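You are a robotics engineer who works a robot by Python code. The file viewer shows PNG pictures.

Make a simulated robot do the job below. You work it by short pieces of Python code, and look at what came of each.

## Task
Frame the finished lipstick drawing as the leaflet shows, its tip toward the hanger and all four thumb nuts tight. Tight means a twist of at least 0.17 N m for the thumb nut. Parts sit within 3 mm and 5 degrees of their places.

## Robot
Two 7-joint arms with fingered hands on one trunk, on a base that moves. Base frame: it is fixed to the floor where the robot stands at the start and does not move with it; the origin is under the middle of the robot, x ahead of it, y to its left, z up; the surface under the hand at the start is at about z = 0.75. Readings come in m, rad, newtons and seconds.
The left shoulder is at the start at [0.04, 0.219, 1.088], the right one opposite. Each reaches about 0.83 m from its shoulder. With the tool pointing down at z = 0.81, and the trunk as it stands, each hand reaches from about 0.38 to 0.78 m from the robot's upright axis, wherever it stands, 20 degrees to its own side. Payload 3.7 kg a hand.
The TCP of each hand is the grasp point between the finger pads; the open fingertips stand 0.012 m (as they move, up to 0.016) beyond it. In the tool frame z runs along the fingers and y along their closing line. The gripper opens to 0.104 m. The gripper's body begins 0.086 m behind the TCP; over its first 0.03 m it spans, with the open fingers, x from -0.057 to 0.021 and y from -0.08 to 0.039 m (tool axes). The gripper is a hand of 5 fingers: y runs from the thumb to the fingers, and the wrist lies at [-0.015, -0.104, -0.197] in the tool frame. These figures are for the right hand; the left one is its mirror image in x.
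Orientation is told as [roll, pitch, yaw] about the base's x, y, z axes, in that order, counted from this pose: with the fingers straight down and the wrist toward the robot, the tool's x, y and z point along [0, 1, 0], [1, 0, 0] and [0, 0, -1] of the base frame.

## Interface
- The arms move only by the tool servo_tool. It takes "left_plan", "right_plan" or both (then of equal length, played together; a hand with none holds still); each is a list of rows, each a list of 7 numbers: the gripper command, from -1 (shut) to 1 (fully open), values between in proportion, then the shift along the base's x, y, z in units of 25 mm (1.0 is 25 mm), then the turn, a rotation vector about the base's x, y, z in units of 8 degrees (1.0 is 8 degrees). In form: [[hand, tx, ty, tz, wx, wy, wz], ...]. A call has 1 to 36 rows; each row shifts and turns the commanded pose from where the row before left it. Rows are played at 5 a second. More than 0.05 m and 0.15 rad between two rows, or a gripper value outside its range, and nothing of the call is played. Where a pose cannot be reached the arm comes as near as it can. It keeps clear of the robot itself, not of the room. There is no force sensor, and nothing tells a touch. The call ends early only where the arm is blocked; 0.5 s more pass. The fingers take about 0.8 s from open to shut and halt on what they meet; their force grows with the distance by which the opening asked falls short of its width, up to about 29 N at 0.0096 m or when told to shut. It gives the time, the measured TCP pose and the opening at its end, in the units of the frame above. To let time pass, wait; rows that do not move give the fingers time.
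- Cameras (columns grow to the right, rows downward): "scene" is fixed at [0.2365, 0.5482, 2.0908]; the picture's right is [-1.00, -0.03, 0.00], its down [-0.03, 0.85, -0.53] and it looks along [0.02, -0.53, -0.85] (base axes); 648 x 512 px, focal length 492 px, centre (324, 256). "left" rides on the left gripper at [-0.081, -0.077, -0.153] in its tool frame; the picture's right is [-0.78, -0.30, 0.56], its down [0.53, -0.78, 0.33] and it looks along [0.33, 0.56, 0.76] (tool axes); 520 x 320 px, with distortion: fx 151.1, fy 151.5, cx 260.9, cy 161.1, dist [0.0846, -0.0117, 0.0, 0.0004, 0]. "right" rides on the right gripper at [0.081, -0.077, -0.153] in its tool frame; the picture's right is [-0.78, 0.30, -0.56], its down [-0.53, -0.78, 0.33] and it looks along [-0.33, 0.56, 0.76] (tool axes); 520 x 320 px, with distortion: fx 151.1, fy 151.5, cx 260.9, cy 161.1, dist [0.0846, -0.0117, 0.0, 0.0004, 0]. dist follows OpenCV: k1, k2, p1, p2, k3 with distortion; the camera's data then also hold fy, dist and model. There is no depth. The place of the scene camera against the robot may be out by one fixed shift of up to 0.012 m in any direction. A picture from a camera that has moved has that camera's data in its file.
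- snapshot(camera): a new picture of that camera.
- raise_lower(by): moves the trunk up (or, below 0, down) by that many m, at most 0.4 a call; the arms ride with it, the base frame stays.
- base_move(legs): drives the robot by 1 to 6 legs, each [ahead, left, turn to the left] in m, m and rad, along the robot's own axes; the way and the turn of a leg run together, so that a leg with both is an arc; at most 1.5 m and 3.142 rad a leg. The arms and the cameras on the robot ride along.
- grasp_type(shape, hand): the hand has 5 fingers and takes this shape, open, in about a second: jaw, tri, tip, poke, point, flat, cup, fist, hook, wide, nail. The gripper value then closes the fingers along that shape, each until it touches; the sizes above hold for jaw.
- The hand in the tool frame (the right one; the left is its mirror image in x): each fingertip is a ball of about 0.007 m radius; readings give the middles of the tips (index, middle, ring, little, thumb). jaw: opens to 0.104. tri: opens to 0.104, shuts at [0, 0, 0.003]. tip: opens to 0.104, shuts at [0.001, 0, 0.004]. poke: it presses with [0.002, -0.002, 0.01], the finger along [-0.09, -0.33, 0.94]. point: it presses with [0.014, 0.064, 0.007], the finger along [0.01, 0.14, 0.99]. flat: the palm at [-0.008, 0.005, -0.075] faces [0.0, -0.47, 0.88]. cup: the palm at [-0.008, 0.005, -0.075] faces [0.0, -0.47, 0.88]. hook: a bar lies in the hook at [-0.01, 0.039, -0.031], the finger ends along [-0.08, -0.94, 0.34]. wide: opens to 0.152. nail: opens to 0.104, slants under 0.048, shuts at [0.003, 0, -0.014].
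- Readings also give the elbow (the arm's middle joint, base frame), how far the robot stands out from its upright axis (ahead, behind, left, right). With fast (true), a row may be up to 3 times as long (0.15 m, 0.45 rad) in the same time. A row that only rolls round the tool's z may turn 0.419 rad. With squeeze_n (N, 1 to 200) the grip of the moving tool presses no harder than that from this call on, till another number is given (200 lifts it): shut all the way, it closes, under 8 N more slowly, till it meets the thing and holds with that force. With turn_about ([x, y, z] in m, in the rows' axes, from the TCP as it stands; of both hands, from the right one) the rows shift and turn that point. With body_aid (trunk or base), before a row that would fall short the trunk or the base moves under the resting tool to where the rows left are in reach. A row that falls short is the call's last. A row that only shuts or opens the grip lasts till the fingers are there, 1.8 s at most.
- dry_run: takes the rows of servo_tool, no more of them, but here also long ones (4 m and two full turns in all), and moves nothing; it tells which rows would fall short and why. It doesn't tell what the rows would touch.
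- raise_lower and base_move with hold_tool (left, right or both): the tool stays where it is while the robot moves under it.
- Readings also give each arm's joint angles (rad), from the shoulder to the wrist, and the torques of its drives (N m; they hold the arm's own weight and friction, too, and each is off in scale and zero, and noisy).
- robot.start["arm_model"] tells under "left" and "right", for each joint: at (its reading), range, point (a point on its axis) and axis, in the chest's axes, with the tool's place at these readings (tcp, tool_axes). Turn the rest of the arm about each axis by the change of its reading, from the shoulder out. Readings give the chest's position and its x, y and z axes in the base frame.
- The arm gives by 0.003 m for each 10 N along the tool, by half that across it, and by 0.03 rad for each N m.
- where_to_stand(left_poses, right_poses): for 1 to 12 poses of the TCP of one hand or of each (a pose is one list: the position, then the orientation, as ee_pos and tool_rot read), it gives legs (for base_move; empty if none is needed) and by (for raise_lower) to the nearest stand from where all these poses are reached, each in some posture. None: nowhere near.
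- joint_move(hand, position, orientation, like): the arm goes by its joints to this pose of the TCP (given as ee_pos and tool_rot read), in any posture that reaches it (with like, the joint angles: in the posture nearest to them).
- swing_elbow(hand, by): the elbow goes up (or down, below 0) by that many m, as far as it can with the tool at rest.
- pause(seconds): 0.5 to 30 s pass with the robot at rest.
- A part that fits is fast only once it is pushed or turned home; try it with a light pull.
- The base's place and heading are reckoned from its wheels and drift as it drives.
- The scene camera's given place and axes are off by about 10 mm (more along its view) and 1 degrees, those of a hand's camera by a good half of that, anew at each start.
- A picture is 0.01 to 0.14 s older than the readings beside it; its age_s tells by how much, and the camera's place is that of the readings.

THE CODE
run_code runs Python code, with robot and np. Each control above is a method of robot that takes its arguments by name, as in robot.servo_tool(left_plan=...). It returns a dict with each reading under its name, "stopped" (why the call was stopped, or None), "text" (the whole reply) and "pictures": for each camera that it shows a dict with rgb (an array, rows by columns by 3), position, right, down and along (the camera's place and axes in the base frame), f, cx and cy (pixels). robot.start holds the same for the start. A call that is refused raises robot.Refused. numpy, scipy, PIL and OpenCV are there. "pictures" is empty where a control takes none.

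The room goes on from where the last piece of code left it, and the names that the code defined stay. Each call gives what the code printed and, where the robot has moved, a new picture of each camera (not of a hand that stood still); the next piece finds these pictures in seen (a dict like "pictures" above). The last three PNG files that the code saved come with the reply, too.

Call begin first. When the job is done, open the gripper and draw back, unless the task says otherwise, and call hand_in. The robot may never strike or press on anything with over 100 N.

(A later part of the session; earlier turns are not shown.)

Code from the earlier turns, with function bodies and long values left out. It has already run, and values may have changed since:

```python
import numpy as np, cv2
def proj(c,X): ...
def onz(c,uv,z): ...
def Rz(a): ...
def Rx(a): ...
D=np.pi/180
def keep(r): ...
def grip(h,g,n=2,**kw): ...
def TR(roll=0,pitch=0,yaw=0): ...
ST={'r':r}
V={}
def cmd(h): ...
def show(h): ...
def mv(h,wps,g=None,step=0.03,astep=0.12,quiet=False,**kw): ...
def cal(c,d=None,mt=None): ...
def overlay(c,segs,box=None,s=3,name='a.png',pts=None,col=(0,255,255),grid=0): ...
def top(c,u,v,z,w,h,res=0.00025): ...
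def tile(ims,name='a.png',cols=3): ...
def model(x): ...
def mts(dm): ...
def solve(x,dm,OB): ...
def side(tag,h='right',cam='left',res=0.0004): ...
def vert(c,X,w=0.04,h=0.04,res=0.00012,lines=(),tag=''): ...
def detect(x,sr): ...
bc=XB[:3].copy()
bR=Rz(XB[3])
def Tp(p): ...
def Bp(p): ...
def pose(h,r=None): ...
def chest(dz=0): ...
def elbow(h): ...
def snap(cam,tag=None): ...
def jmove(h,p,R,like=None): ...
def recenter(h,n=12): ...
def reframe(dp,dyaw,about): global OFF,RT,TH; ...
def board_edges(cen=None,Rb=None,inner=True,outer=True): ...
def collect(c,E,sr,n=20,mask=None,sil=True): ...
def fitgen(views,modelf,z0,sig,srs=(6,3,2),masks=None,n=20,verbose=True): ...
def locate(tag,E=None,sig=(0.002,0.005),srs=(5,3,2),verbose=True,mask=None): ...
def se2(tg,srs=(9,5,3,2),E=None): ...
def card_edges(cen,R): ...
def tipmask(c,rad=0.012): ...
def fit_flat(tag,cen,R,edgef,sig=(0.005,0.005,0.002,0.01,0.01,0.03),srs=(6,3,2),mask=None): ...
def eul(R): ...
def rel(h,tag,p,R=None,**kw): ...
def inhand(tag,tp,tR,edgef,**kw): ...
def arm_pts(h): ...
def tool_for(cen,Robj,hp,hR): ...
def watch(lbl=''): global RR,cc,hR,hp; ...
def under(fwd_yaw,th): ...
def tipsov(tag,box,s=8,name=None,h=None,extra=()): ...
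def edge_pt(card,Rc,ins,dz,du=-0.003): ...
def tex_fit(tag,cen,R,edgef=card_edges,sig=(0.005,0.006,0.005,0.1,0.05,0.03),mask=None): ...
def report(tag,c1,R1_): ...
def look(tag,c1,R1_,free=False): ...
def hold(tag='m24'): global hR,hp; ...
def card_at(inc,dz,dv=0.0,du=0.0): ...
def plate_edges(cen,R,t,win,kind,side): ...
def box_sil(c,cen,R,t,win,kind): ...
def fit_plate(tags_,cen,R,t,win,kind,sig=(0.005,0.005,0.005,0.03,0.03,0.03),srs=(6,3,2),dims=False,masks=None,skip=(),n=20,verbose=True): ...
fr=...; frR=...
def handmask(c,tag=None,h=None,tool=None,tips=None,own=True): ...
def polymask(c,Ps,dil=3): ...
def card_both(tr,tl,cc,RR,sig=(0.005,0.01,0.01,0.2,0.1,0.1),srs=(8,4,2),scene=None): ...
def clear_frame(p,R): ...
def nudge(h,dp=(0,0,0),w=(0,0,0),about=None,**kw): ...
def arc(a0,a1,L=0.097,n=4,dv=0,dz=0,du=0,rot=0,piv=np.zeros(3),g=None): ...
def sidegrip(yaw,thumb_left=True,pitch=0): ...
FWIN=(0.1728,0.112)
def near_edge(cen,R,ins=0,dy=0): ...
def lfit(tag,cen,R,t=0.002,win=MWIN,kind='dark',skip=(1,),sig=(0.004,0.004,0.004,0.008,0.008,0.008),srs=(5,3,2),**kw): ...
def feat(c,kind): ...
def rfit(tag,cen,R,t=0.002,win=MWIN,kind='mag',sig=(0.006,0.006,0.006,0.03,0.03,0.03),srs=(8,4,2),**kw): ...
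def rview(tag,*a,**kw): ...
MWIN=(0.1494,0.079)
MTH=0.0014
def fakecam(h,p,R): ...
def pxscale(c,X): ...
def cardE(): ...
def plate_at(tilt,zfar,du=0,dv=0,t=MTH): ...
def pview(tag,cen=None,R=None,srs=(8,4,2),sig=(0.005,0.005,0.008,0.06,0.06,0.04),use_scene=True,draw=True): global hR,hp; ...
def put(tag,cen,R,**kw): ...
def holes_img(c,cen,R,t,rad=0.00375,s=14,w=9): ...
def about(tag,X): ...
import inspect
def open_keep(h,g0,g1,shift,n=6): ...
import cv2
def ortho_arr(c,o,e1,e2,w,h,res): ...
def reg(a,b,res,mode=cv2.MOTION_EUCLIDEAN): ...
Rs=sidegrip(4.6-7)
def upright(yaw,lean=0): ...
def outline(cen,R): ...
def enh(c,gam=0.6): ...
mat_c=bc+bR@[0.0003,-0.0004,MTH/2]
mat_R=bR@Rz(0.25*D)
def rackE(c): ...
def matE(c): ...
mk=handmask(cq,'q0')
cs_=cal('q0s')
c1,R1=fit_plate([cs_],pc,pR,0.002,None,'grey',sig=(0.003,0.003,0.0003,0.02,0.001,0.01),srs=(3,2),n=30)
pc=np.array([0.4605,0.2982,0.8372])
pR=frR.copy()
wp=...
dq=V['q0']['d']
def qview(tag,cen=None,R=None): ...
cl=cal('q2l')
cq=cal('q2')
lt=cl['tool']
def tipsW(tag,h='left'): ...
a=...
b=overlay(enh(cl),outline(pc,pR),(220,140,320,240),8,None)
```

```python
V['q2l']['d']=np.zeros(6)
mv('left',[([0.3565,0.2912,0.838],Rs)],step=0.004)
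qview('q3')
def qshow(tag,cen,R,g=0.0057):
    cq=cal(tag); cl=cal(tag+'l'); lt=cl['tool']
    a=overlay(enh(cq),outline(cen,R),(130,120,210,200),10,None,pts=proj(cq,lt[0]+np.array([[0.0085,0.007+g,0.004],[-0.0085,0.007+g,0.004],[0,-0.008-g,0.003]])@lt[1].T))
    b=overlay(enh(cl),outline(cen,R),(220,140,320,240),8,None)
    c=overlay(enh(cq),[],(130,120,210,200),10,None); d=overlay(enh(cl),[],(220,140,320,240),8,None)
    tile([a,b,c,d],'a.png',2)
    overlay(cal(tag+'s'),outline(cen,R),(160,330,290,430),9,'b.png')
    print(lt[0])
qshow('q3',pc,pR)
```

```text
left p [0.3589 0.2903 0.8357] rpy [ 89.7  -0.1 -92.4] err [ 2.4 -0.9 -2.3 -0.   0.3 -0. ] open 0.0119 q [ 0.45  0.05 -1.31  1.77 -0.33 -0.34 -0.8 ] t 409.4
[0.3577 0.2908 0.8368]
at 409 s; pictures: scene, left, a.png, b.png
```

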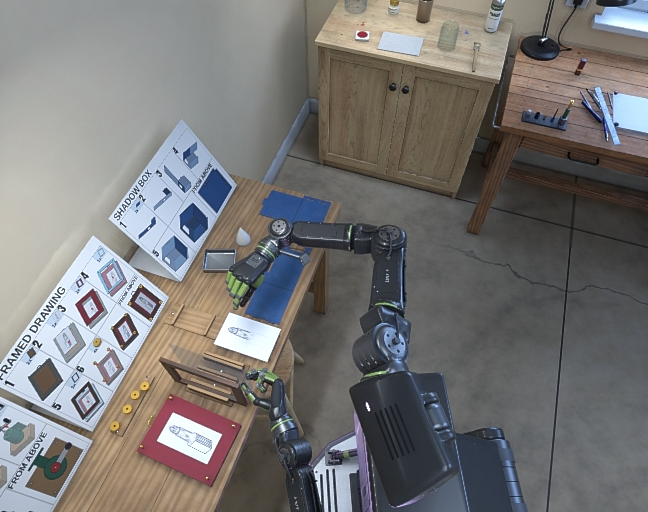

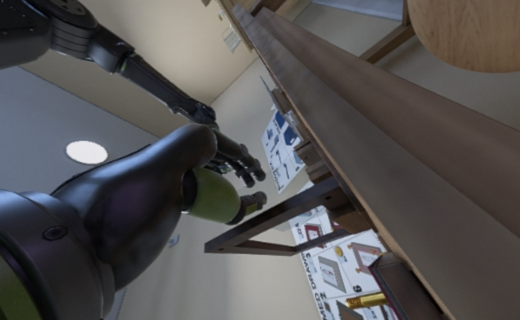

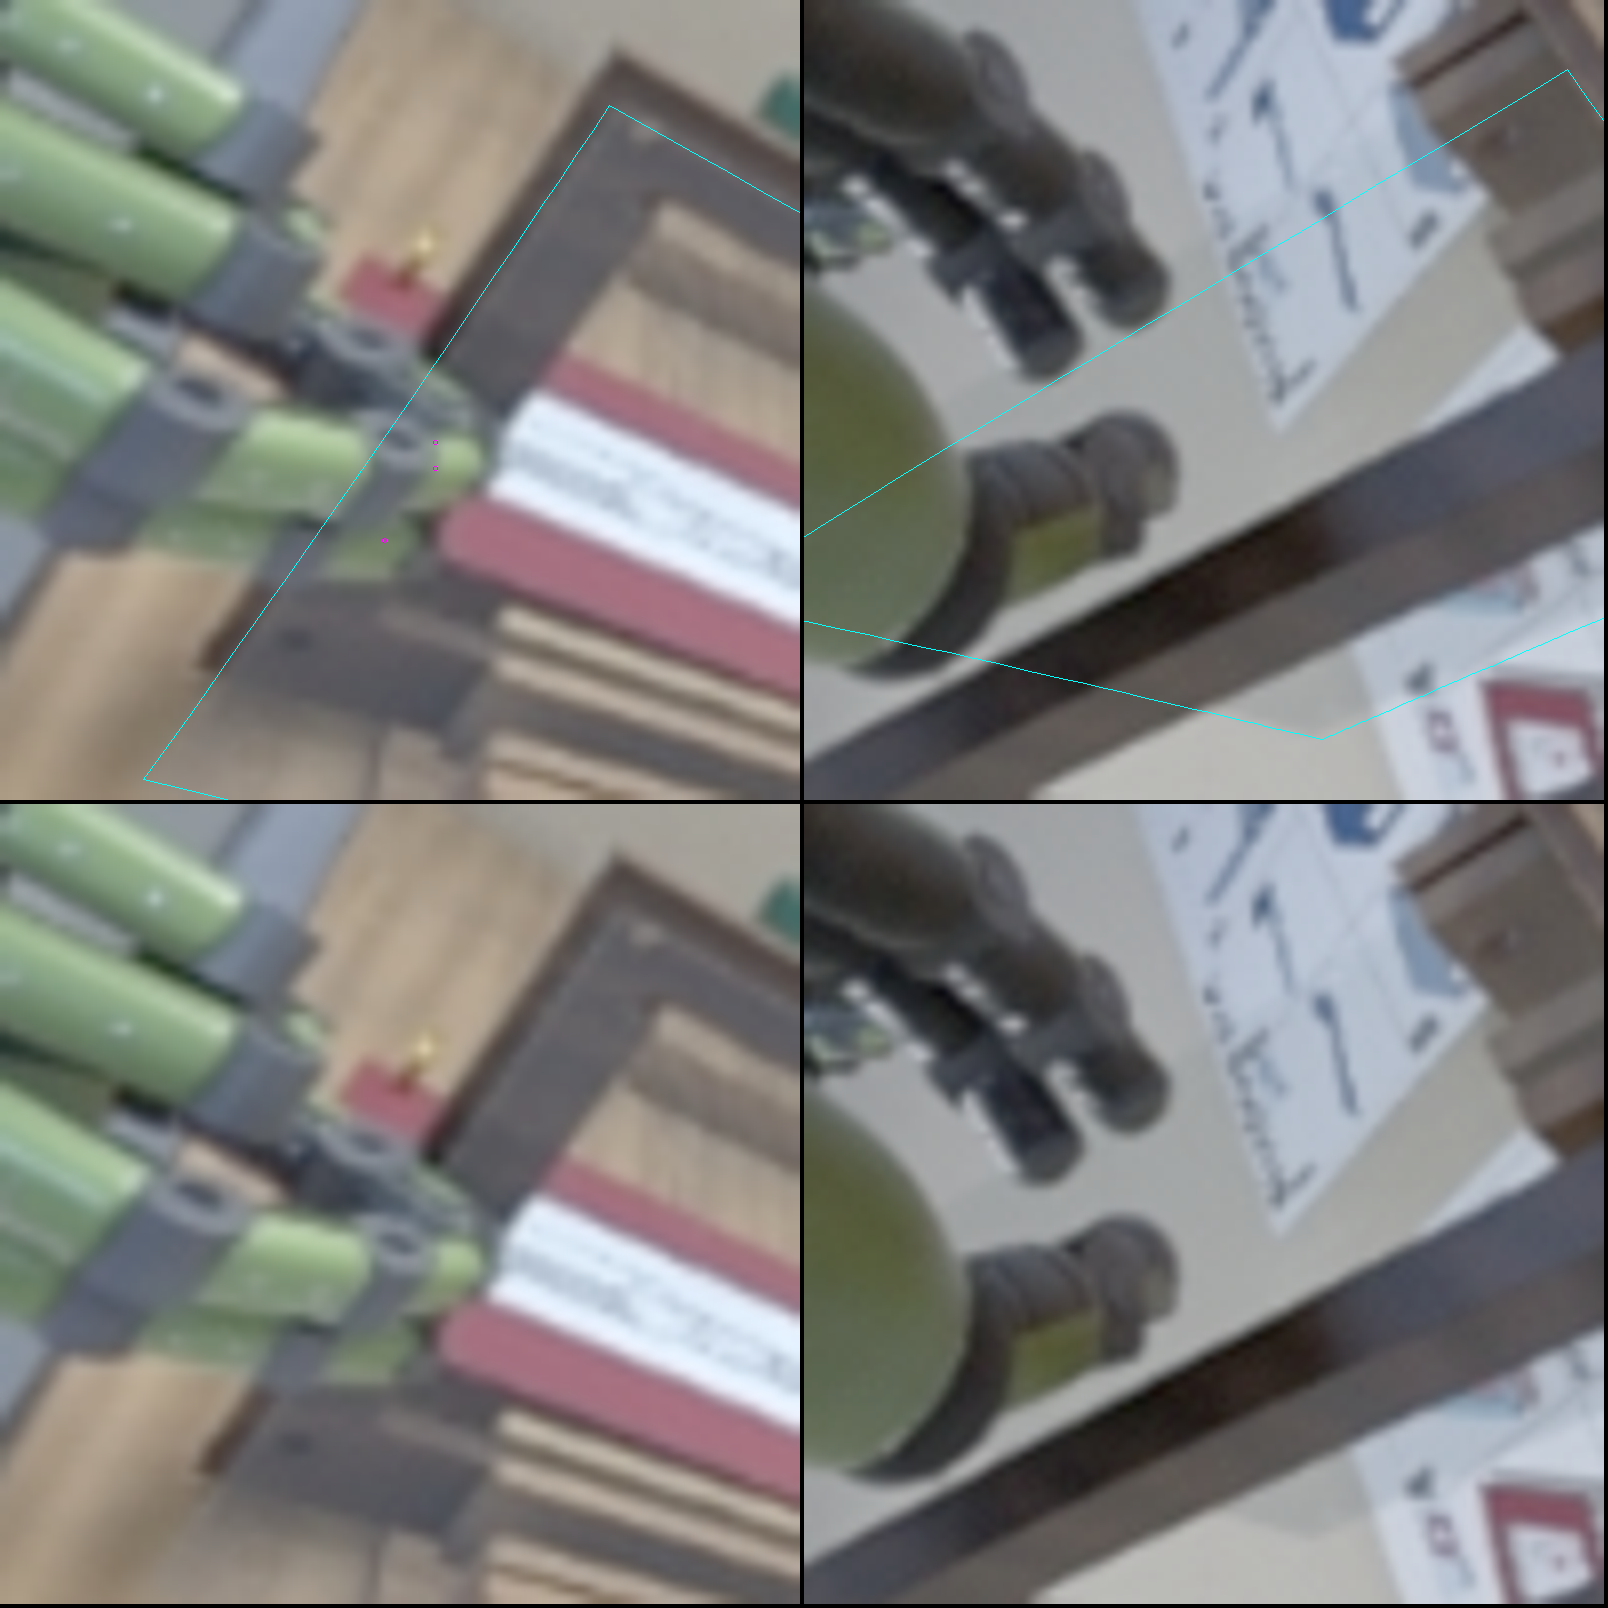

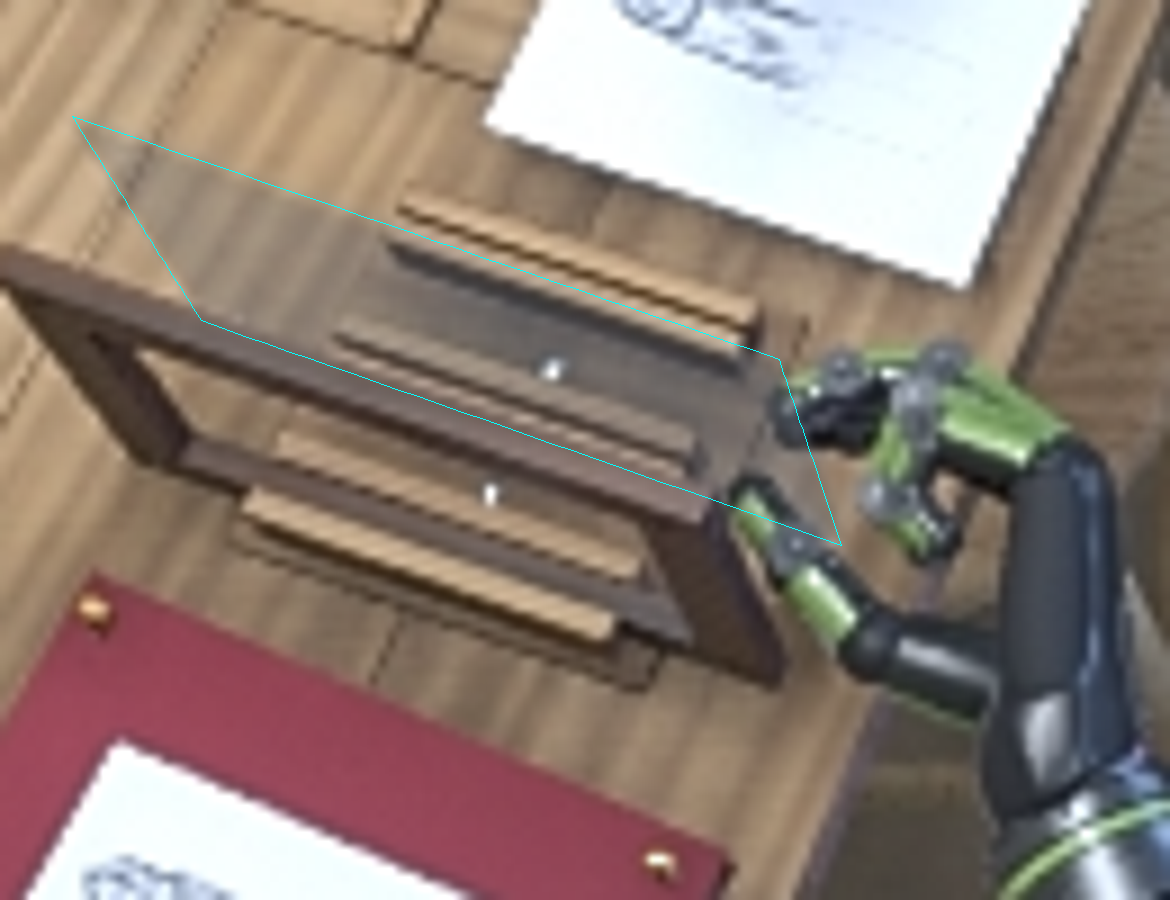

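```python
r=grip('left',-1,2,squeeze_n=200)
qview('q4')
p,R=cmd('left')
mv('left',[(p+[0,0,0.009],R)],step=0.003)
qview('q5')
def qshow2(tags,cens,Rs_):
    ims=[]
    for tag,cen,R in zip(tags,cens,Rs_):
        cq=cal(tag)
        ims.append(overlay(enh(cq),[],(135,110,285,235),6,None,pts=proj(cq,np.array([o[0] for o in outline(cen,R)]))))
    for tag,cen,R in zip(tags,cens,Rs_):
        c=cal(tag+'s')
        ims.append(overlay(c,[],(160,330,272,420),8,None,pts=proj(c,np.array([o[0] for o in outline(cen,R)]))))
    tile(ims,'a.png',len(tags))
qshow2(['q4','q5'],[pc,pc+[0,0,0.009]],[pR,pR])
```

```text
left p [0.359  0.291  0.8361] rpy [ 89.7  -0.2 -92.5] err [ 2.5 -0.2 -1.9 -0.2  0.3 -0.1] open 0.0 q [ 0.45  0.05 -1.31  1.77 -0.33 -0.34 -0.8 ] t 410.5
left p [0.3611 0.2905 0.8429] rpy [ 89.4   0.  -92.6] err [ 4.6 -0.7 -4.1  0.   0.6 -0.2] open 0.0 q [ 0.47  0.05 -1.32  1.78 -0.31 -0.36 -0.8 ] t 411.6
at 412 s; pictures: scene, left, a.png
```

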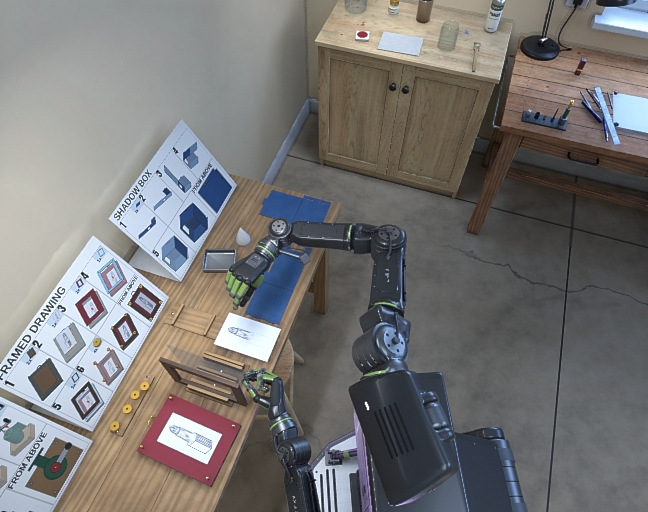

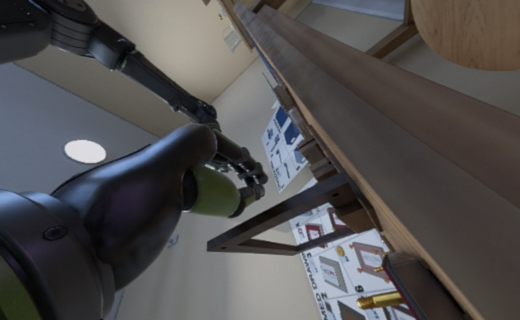

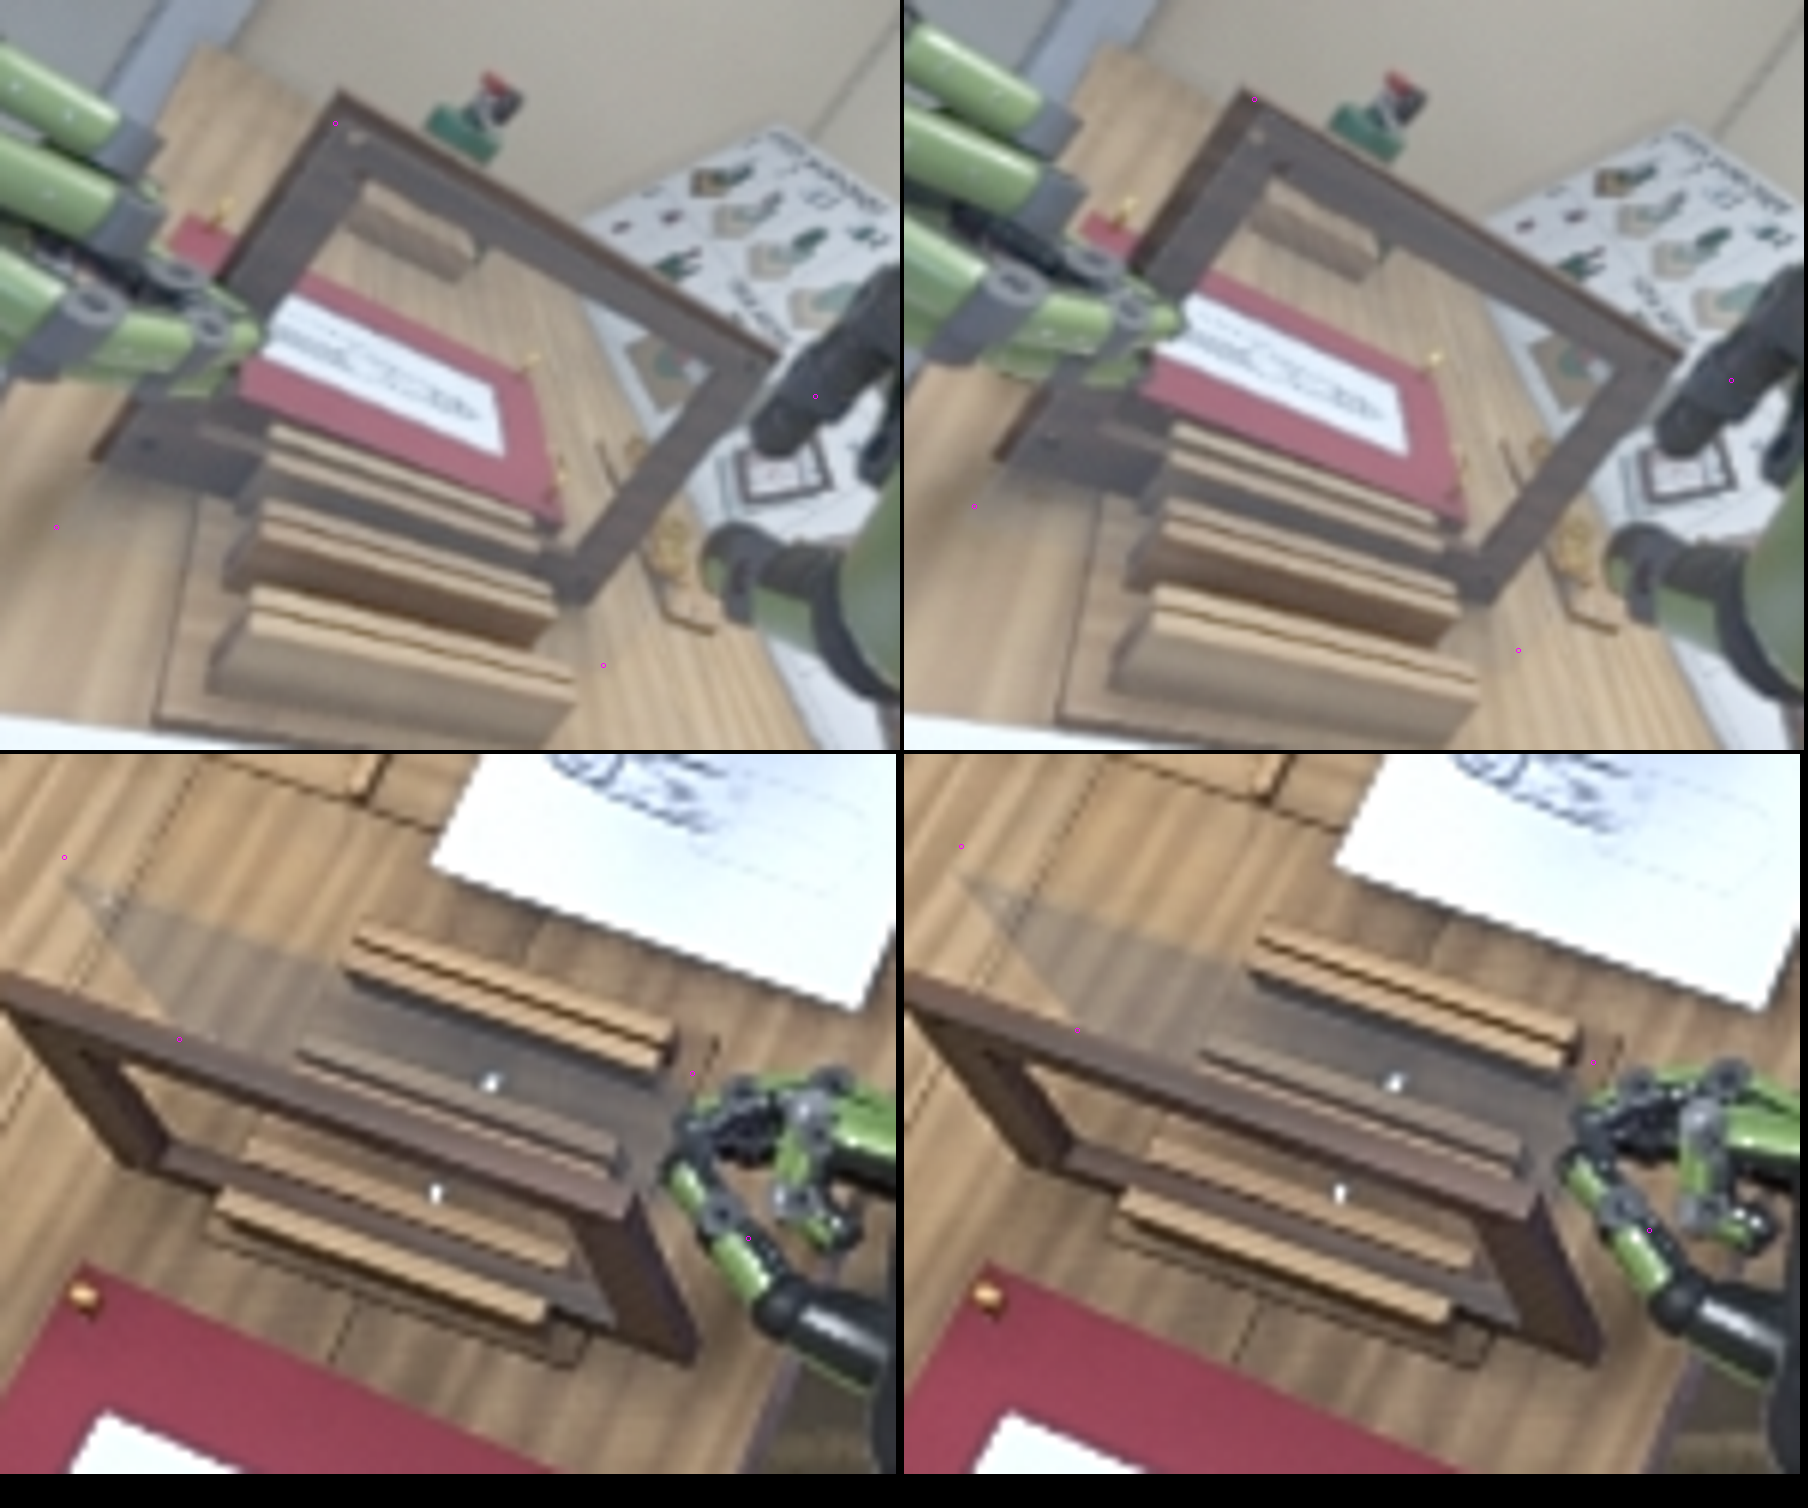

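```python
def dimg(t1,t0,gain=6,blur=0.6):
    c1=cal(t1); a=c1['rgb'].astype(np.float32); b=cal(t0)['rgb'].astype(np.float32)
    k=np.median((a.reshape(-1,3)+1)/(b.reshape(-1,3)+1),axis=0)
    d=cv2.GaussianBlur(a/k-b,(0,0),blur); c2=dict(c1); c2['rgb']=np.clip(128+gain*d,0,255).astype(np.uint8); return c2
nudge('left',dp=(0,-0.003,0.0))
qview('q6')
ims=[overlay(dimg('q5','q1'),[],(135,105,285,230),6,None),overlay(dimg('q6','q1'),[],(135,105,285,230),6,None),
     overlay(dimg('q5s','q1s',4),[],(160,330,272,420),8,None),overlay(dimg('q6s','q1s',4),[],(160,330,272,420),8,None)]
tile(ims,'a.png',2)
```

```text
at 412 s; pictures: scene, a.png
```

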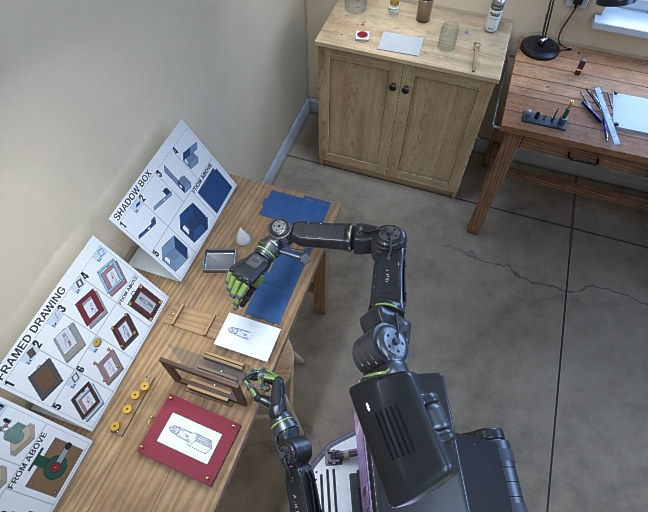

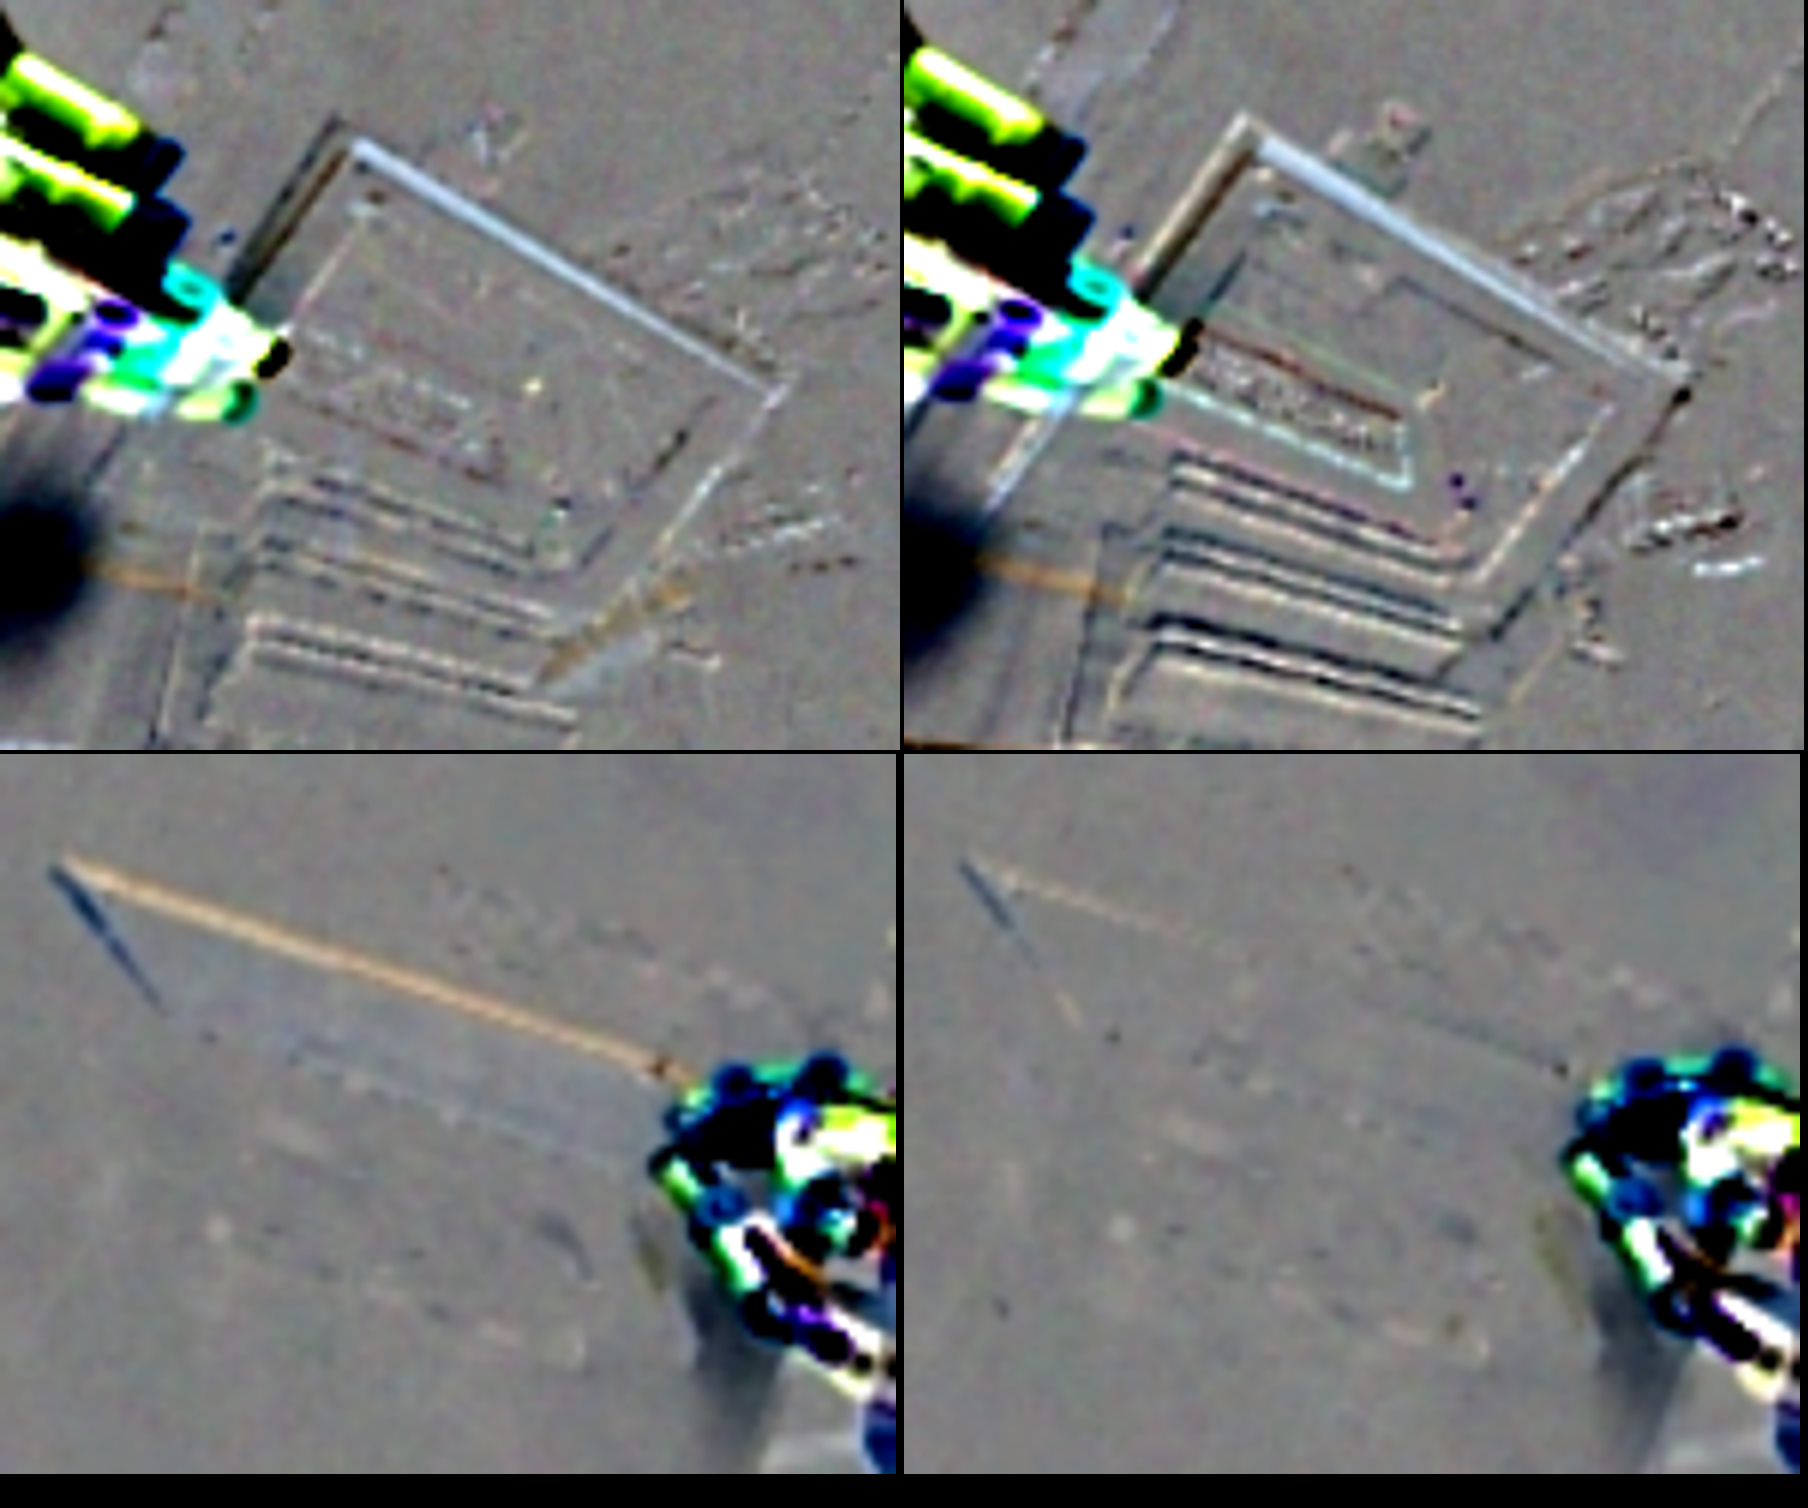

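```python
nudge('left',dp=(0,0,0.005),w=(0,-3,0))
qview('q7')
keep(robot.pause(seconds=2))
qview('q8')
ims=[overlay(dimg('q7','q1'),[],(135,105,285,230),6,None),overlay(dimg('q8','q7'),[],(135,105,285,230),6,None),
     overlay(dimg('q7s','q1s',4),[],(160,330,272,420),8,None),overlay(dimg('q8s','q7s',4),[],(160,330,272,420),8,None)]
tile(ims,'a.png',2)
show('left')
```

```text
left p [0.3598 0.2879 0.8485] rpy [ 92.9  -0.  -92.4] err [ 3.3 -0.3 -3.5 -0.1  0.1 -0. ] open 0.0 q [ 0.43  0.04 -1.3   1.77 -0.38 -0.31 -0.82] t 415.3
at 415 s; pictures: scene, left, a.png
```

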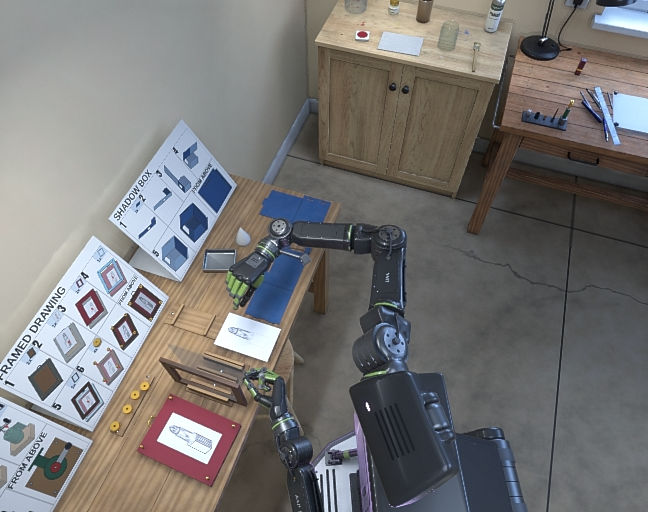

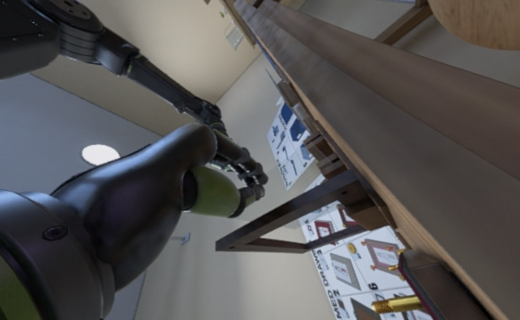

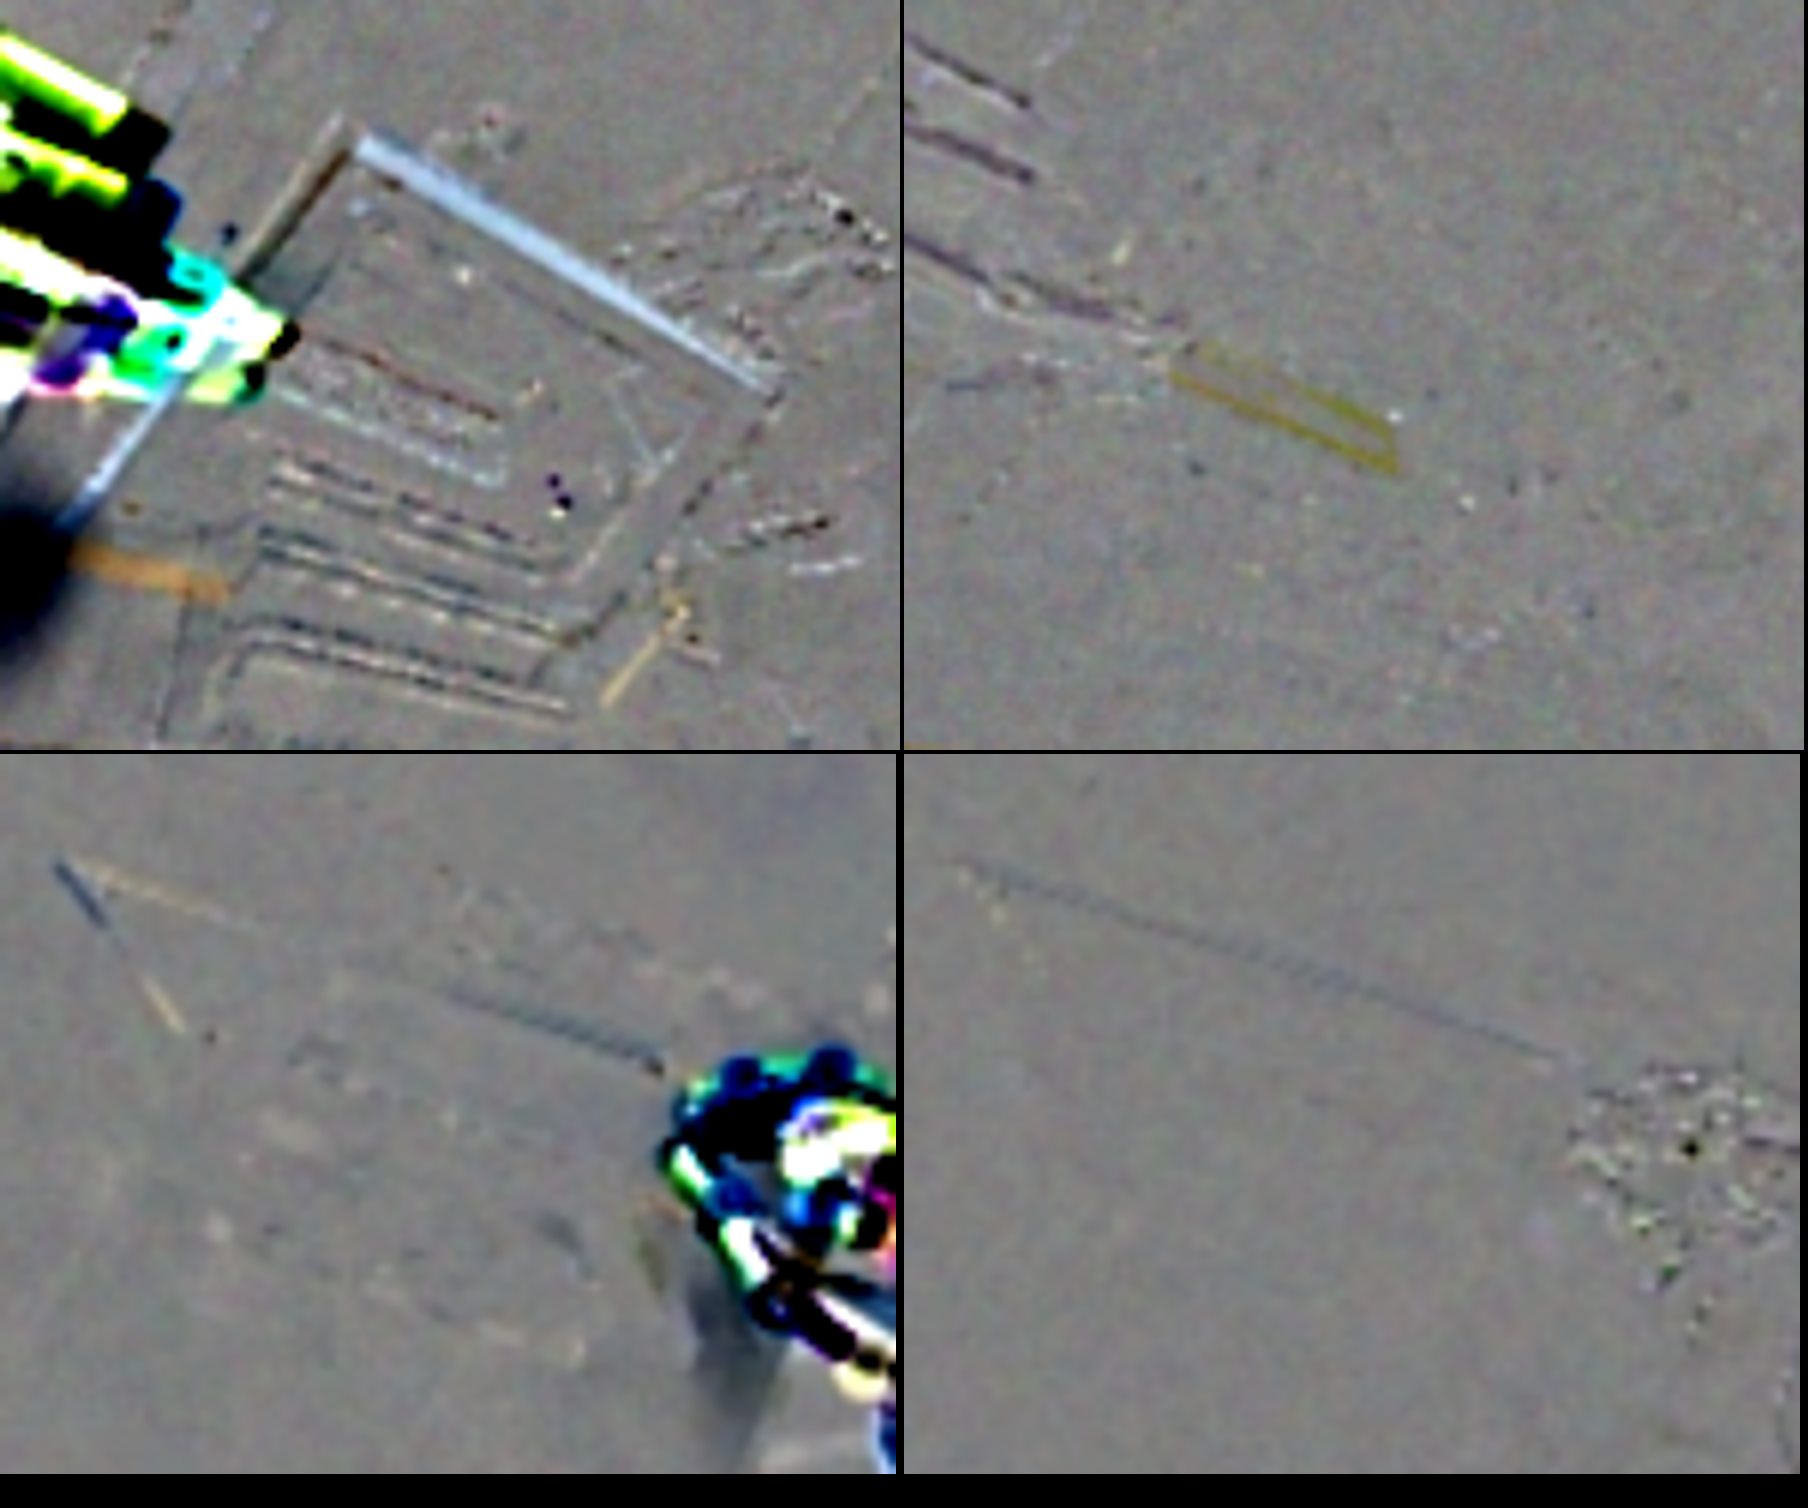

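```python
r=ST['r']; print([k for k in r.keys()])
print(r['text'][:3000])
```

```text
['stopped', 'text', 'time_s', 'left_ee_pos', 'left_tool_rot', 'left_opening', 'left_shape', 'left_fingertips', 'left_joint angles', 'left_joint torques', 'left_elbow', 'right_ee_pos', 'right_tool_rot', 'right_opening', 'right_shape', 'right_fingertips', 'right_joint angles', 'right_joint torques', 'right_elbow', 'trunk travel left (down, up)', 'robot x, y, heading', 'stands out', 'chest position', 'chest axes', 'pictures']
time_s: 415.3
left_ee_pos: [0.4394, 0.137, 0.8485]
left_tool_rot: [1.621, 0.0, -1.991]
left_opening: 0.0
left_shape: tri
left_fingertips: [[-0.0094, 0.0074, 0.0035], [0.007, 0.0068, 0.0039], [0.0249, -0.0053, -0.0652], [0.037, -0.0059, -0.0699], [-0.0009, -0.005, 0.0021]]
left_joint angles: [0.431, 0.044, -1.295, 1.773, -0.379, -0.314, -0.817]
left_joint torques: [7.14, -9.45, 4.21, 8.95, -0.54, 1.44, 0.04]
left_elbow: [0.2143, 0.5894, 0.7939]
right_ee_pos: [0.4675, -0.033, 0.9319]
right_tool_rot: [0.0, -0.786, 1.015]
right_opening: 0.0132
right_shape: tip
right_fingertips: [[0.0006, 0.0148, 0.0037], [-0.0085, -0.0039, -0.0475], [-0.0241, -0.0071, -0.0557], [-0.0366, -0.0076, -0.0623], [0.0005, -0.0161, 0.0037]]
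right_joint angles: [2.1, 1.881, -2.19, 1.606, 2.875, -1.131, -1.623]
right_joint torques: [3.15, -7.1, 6.05, 0.85, 0.99, -0.01, 0.01]
right_elbow: [0.0793, -0.1631, 1.0332]
trunk travel left (down, up): [-0.325, 0.147]
robot x, y, heading: [0.0557, 0.3593, 0.1]
stands out: [0.409, 0.389, 0.276, 0.665]
chest position: [0.0574, 0.3584, 1.0839]
chest axes: [[0.9956, 0.0936, 0.0001], [-0.0936, 0.9956, 0.0029], [0.0002, -0.0029, 1.0]]
at 415 s; pictures: none, as the robot has not moved
```

```python
p0=np.array([0.3565,0.2885,0.8395])
mv('left',[(p0,Rs)],step=0.003,astep=0.02)
xr=frR[:,0].copy(); xr[2]=0
mv('left',[(p0-0.022*xr,Rs)],step=0.005)
qview('q9')
mv('left',[(p0-0.044*xr,Rs)],step=0.005)
qview('q10')
pc2=pc-0.044*xr
qshow2(['q9','q10'],[pc-0.022*xr,pc2],[pR,pR])
cs3=cal('q3s'); lt=cal('q3l')['tool']
for px in [(750,490),(790,545),(870,645),(730,495),(770,560),(795,600),(850,665),(1010,535)]:
    X=onz(cs3,[160+px[0]/9-0.5,330+px[1]/9-0.5],0.837); print(px,np.round(1000*lt[1].T@(X-lt[0])))
```

```text
left p [0.3584 0.2881 0.8366] rpy [ 89.8   0.1 -92.2] err [ 1.9 -0.4 -2.9  0.1  0.2  0.2] open 0.0 q [ 0.44  0.05 -1.31  1.77 -0.34 -0.35 -0.8 ] t 416.7
left p [0.3355 0.286  0.837 ] rpy [ 89.8   0.1 -92.2] err [ 0.9 -0.8 -2.5  0.1  0.2  0.2] open 0.0 q [ 0.39  0.07 -1.32  1.83 -0.38 -0.38 -0.82] t 418.0
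left p [0.3132 0.2855 0.8373] rpy [ 90.   -0.1 -92.2] err [ 0.6  0.4 -2.2 -0.1 -0.   0.2] open 0.0 q [ 0.34  0.1  -1.34  1.9  -0.41 -0.4  -0.83] t 420.0
Traceback (most recent call last):
  File "code109", line 13, in <module>
    X=onz(cs3,[160+px[0]/9-0.5,330+px[1]/9-0.5],0.837); print(px,np.round(1000*lt[1].T@(X-lt[0])))
                                                                          ~~~~~~~~~~~~^^~~~~~~~~
ValueError: matmul: Input operand 1 has a mismatch in its core dimension 0, with gufunc signature (n?,k),(k,m?)->(n?,m?) (size 1 is different from 3)
at 420 s; pictures: scene, left, a.png
```

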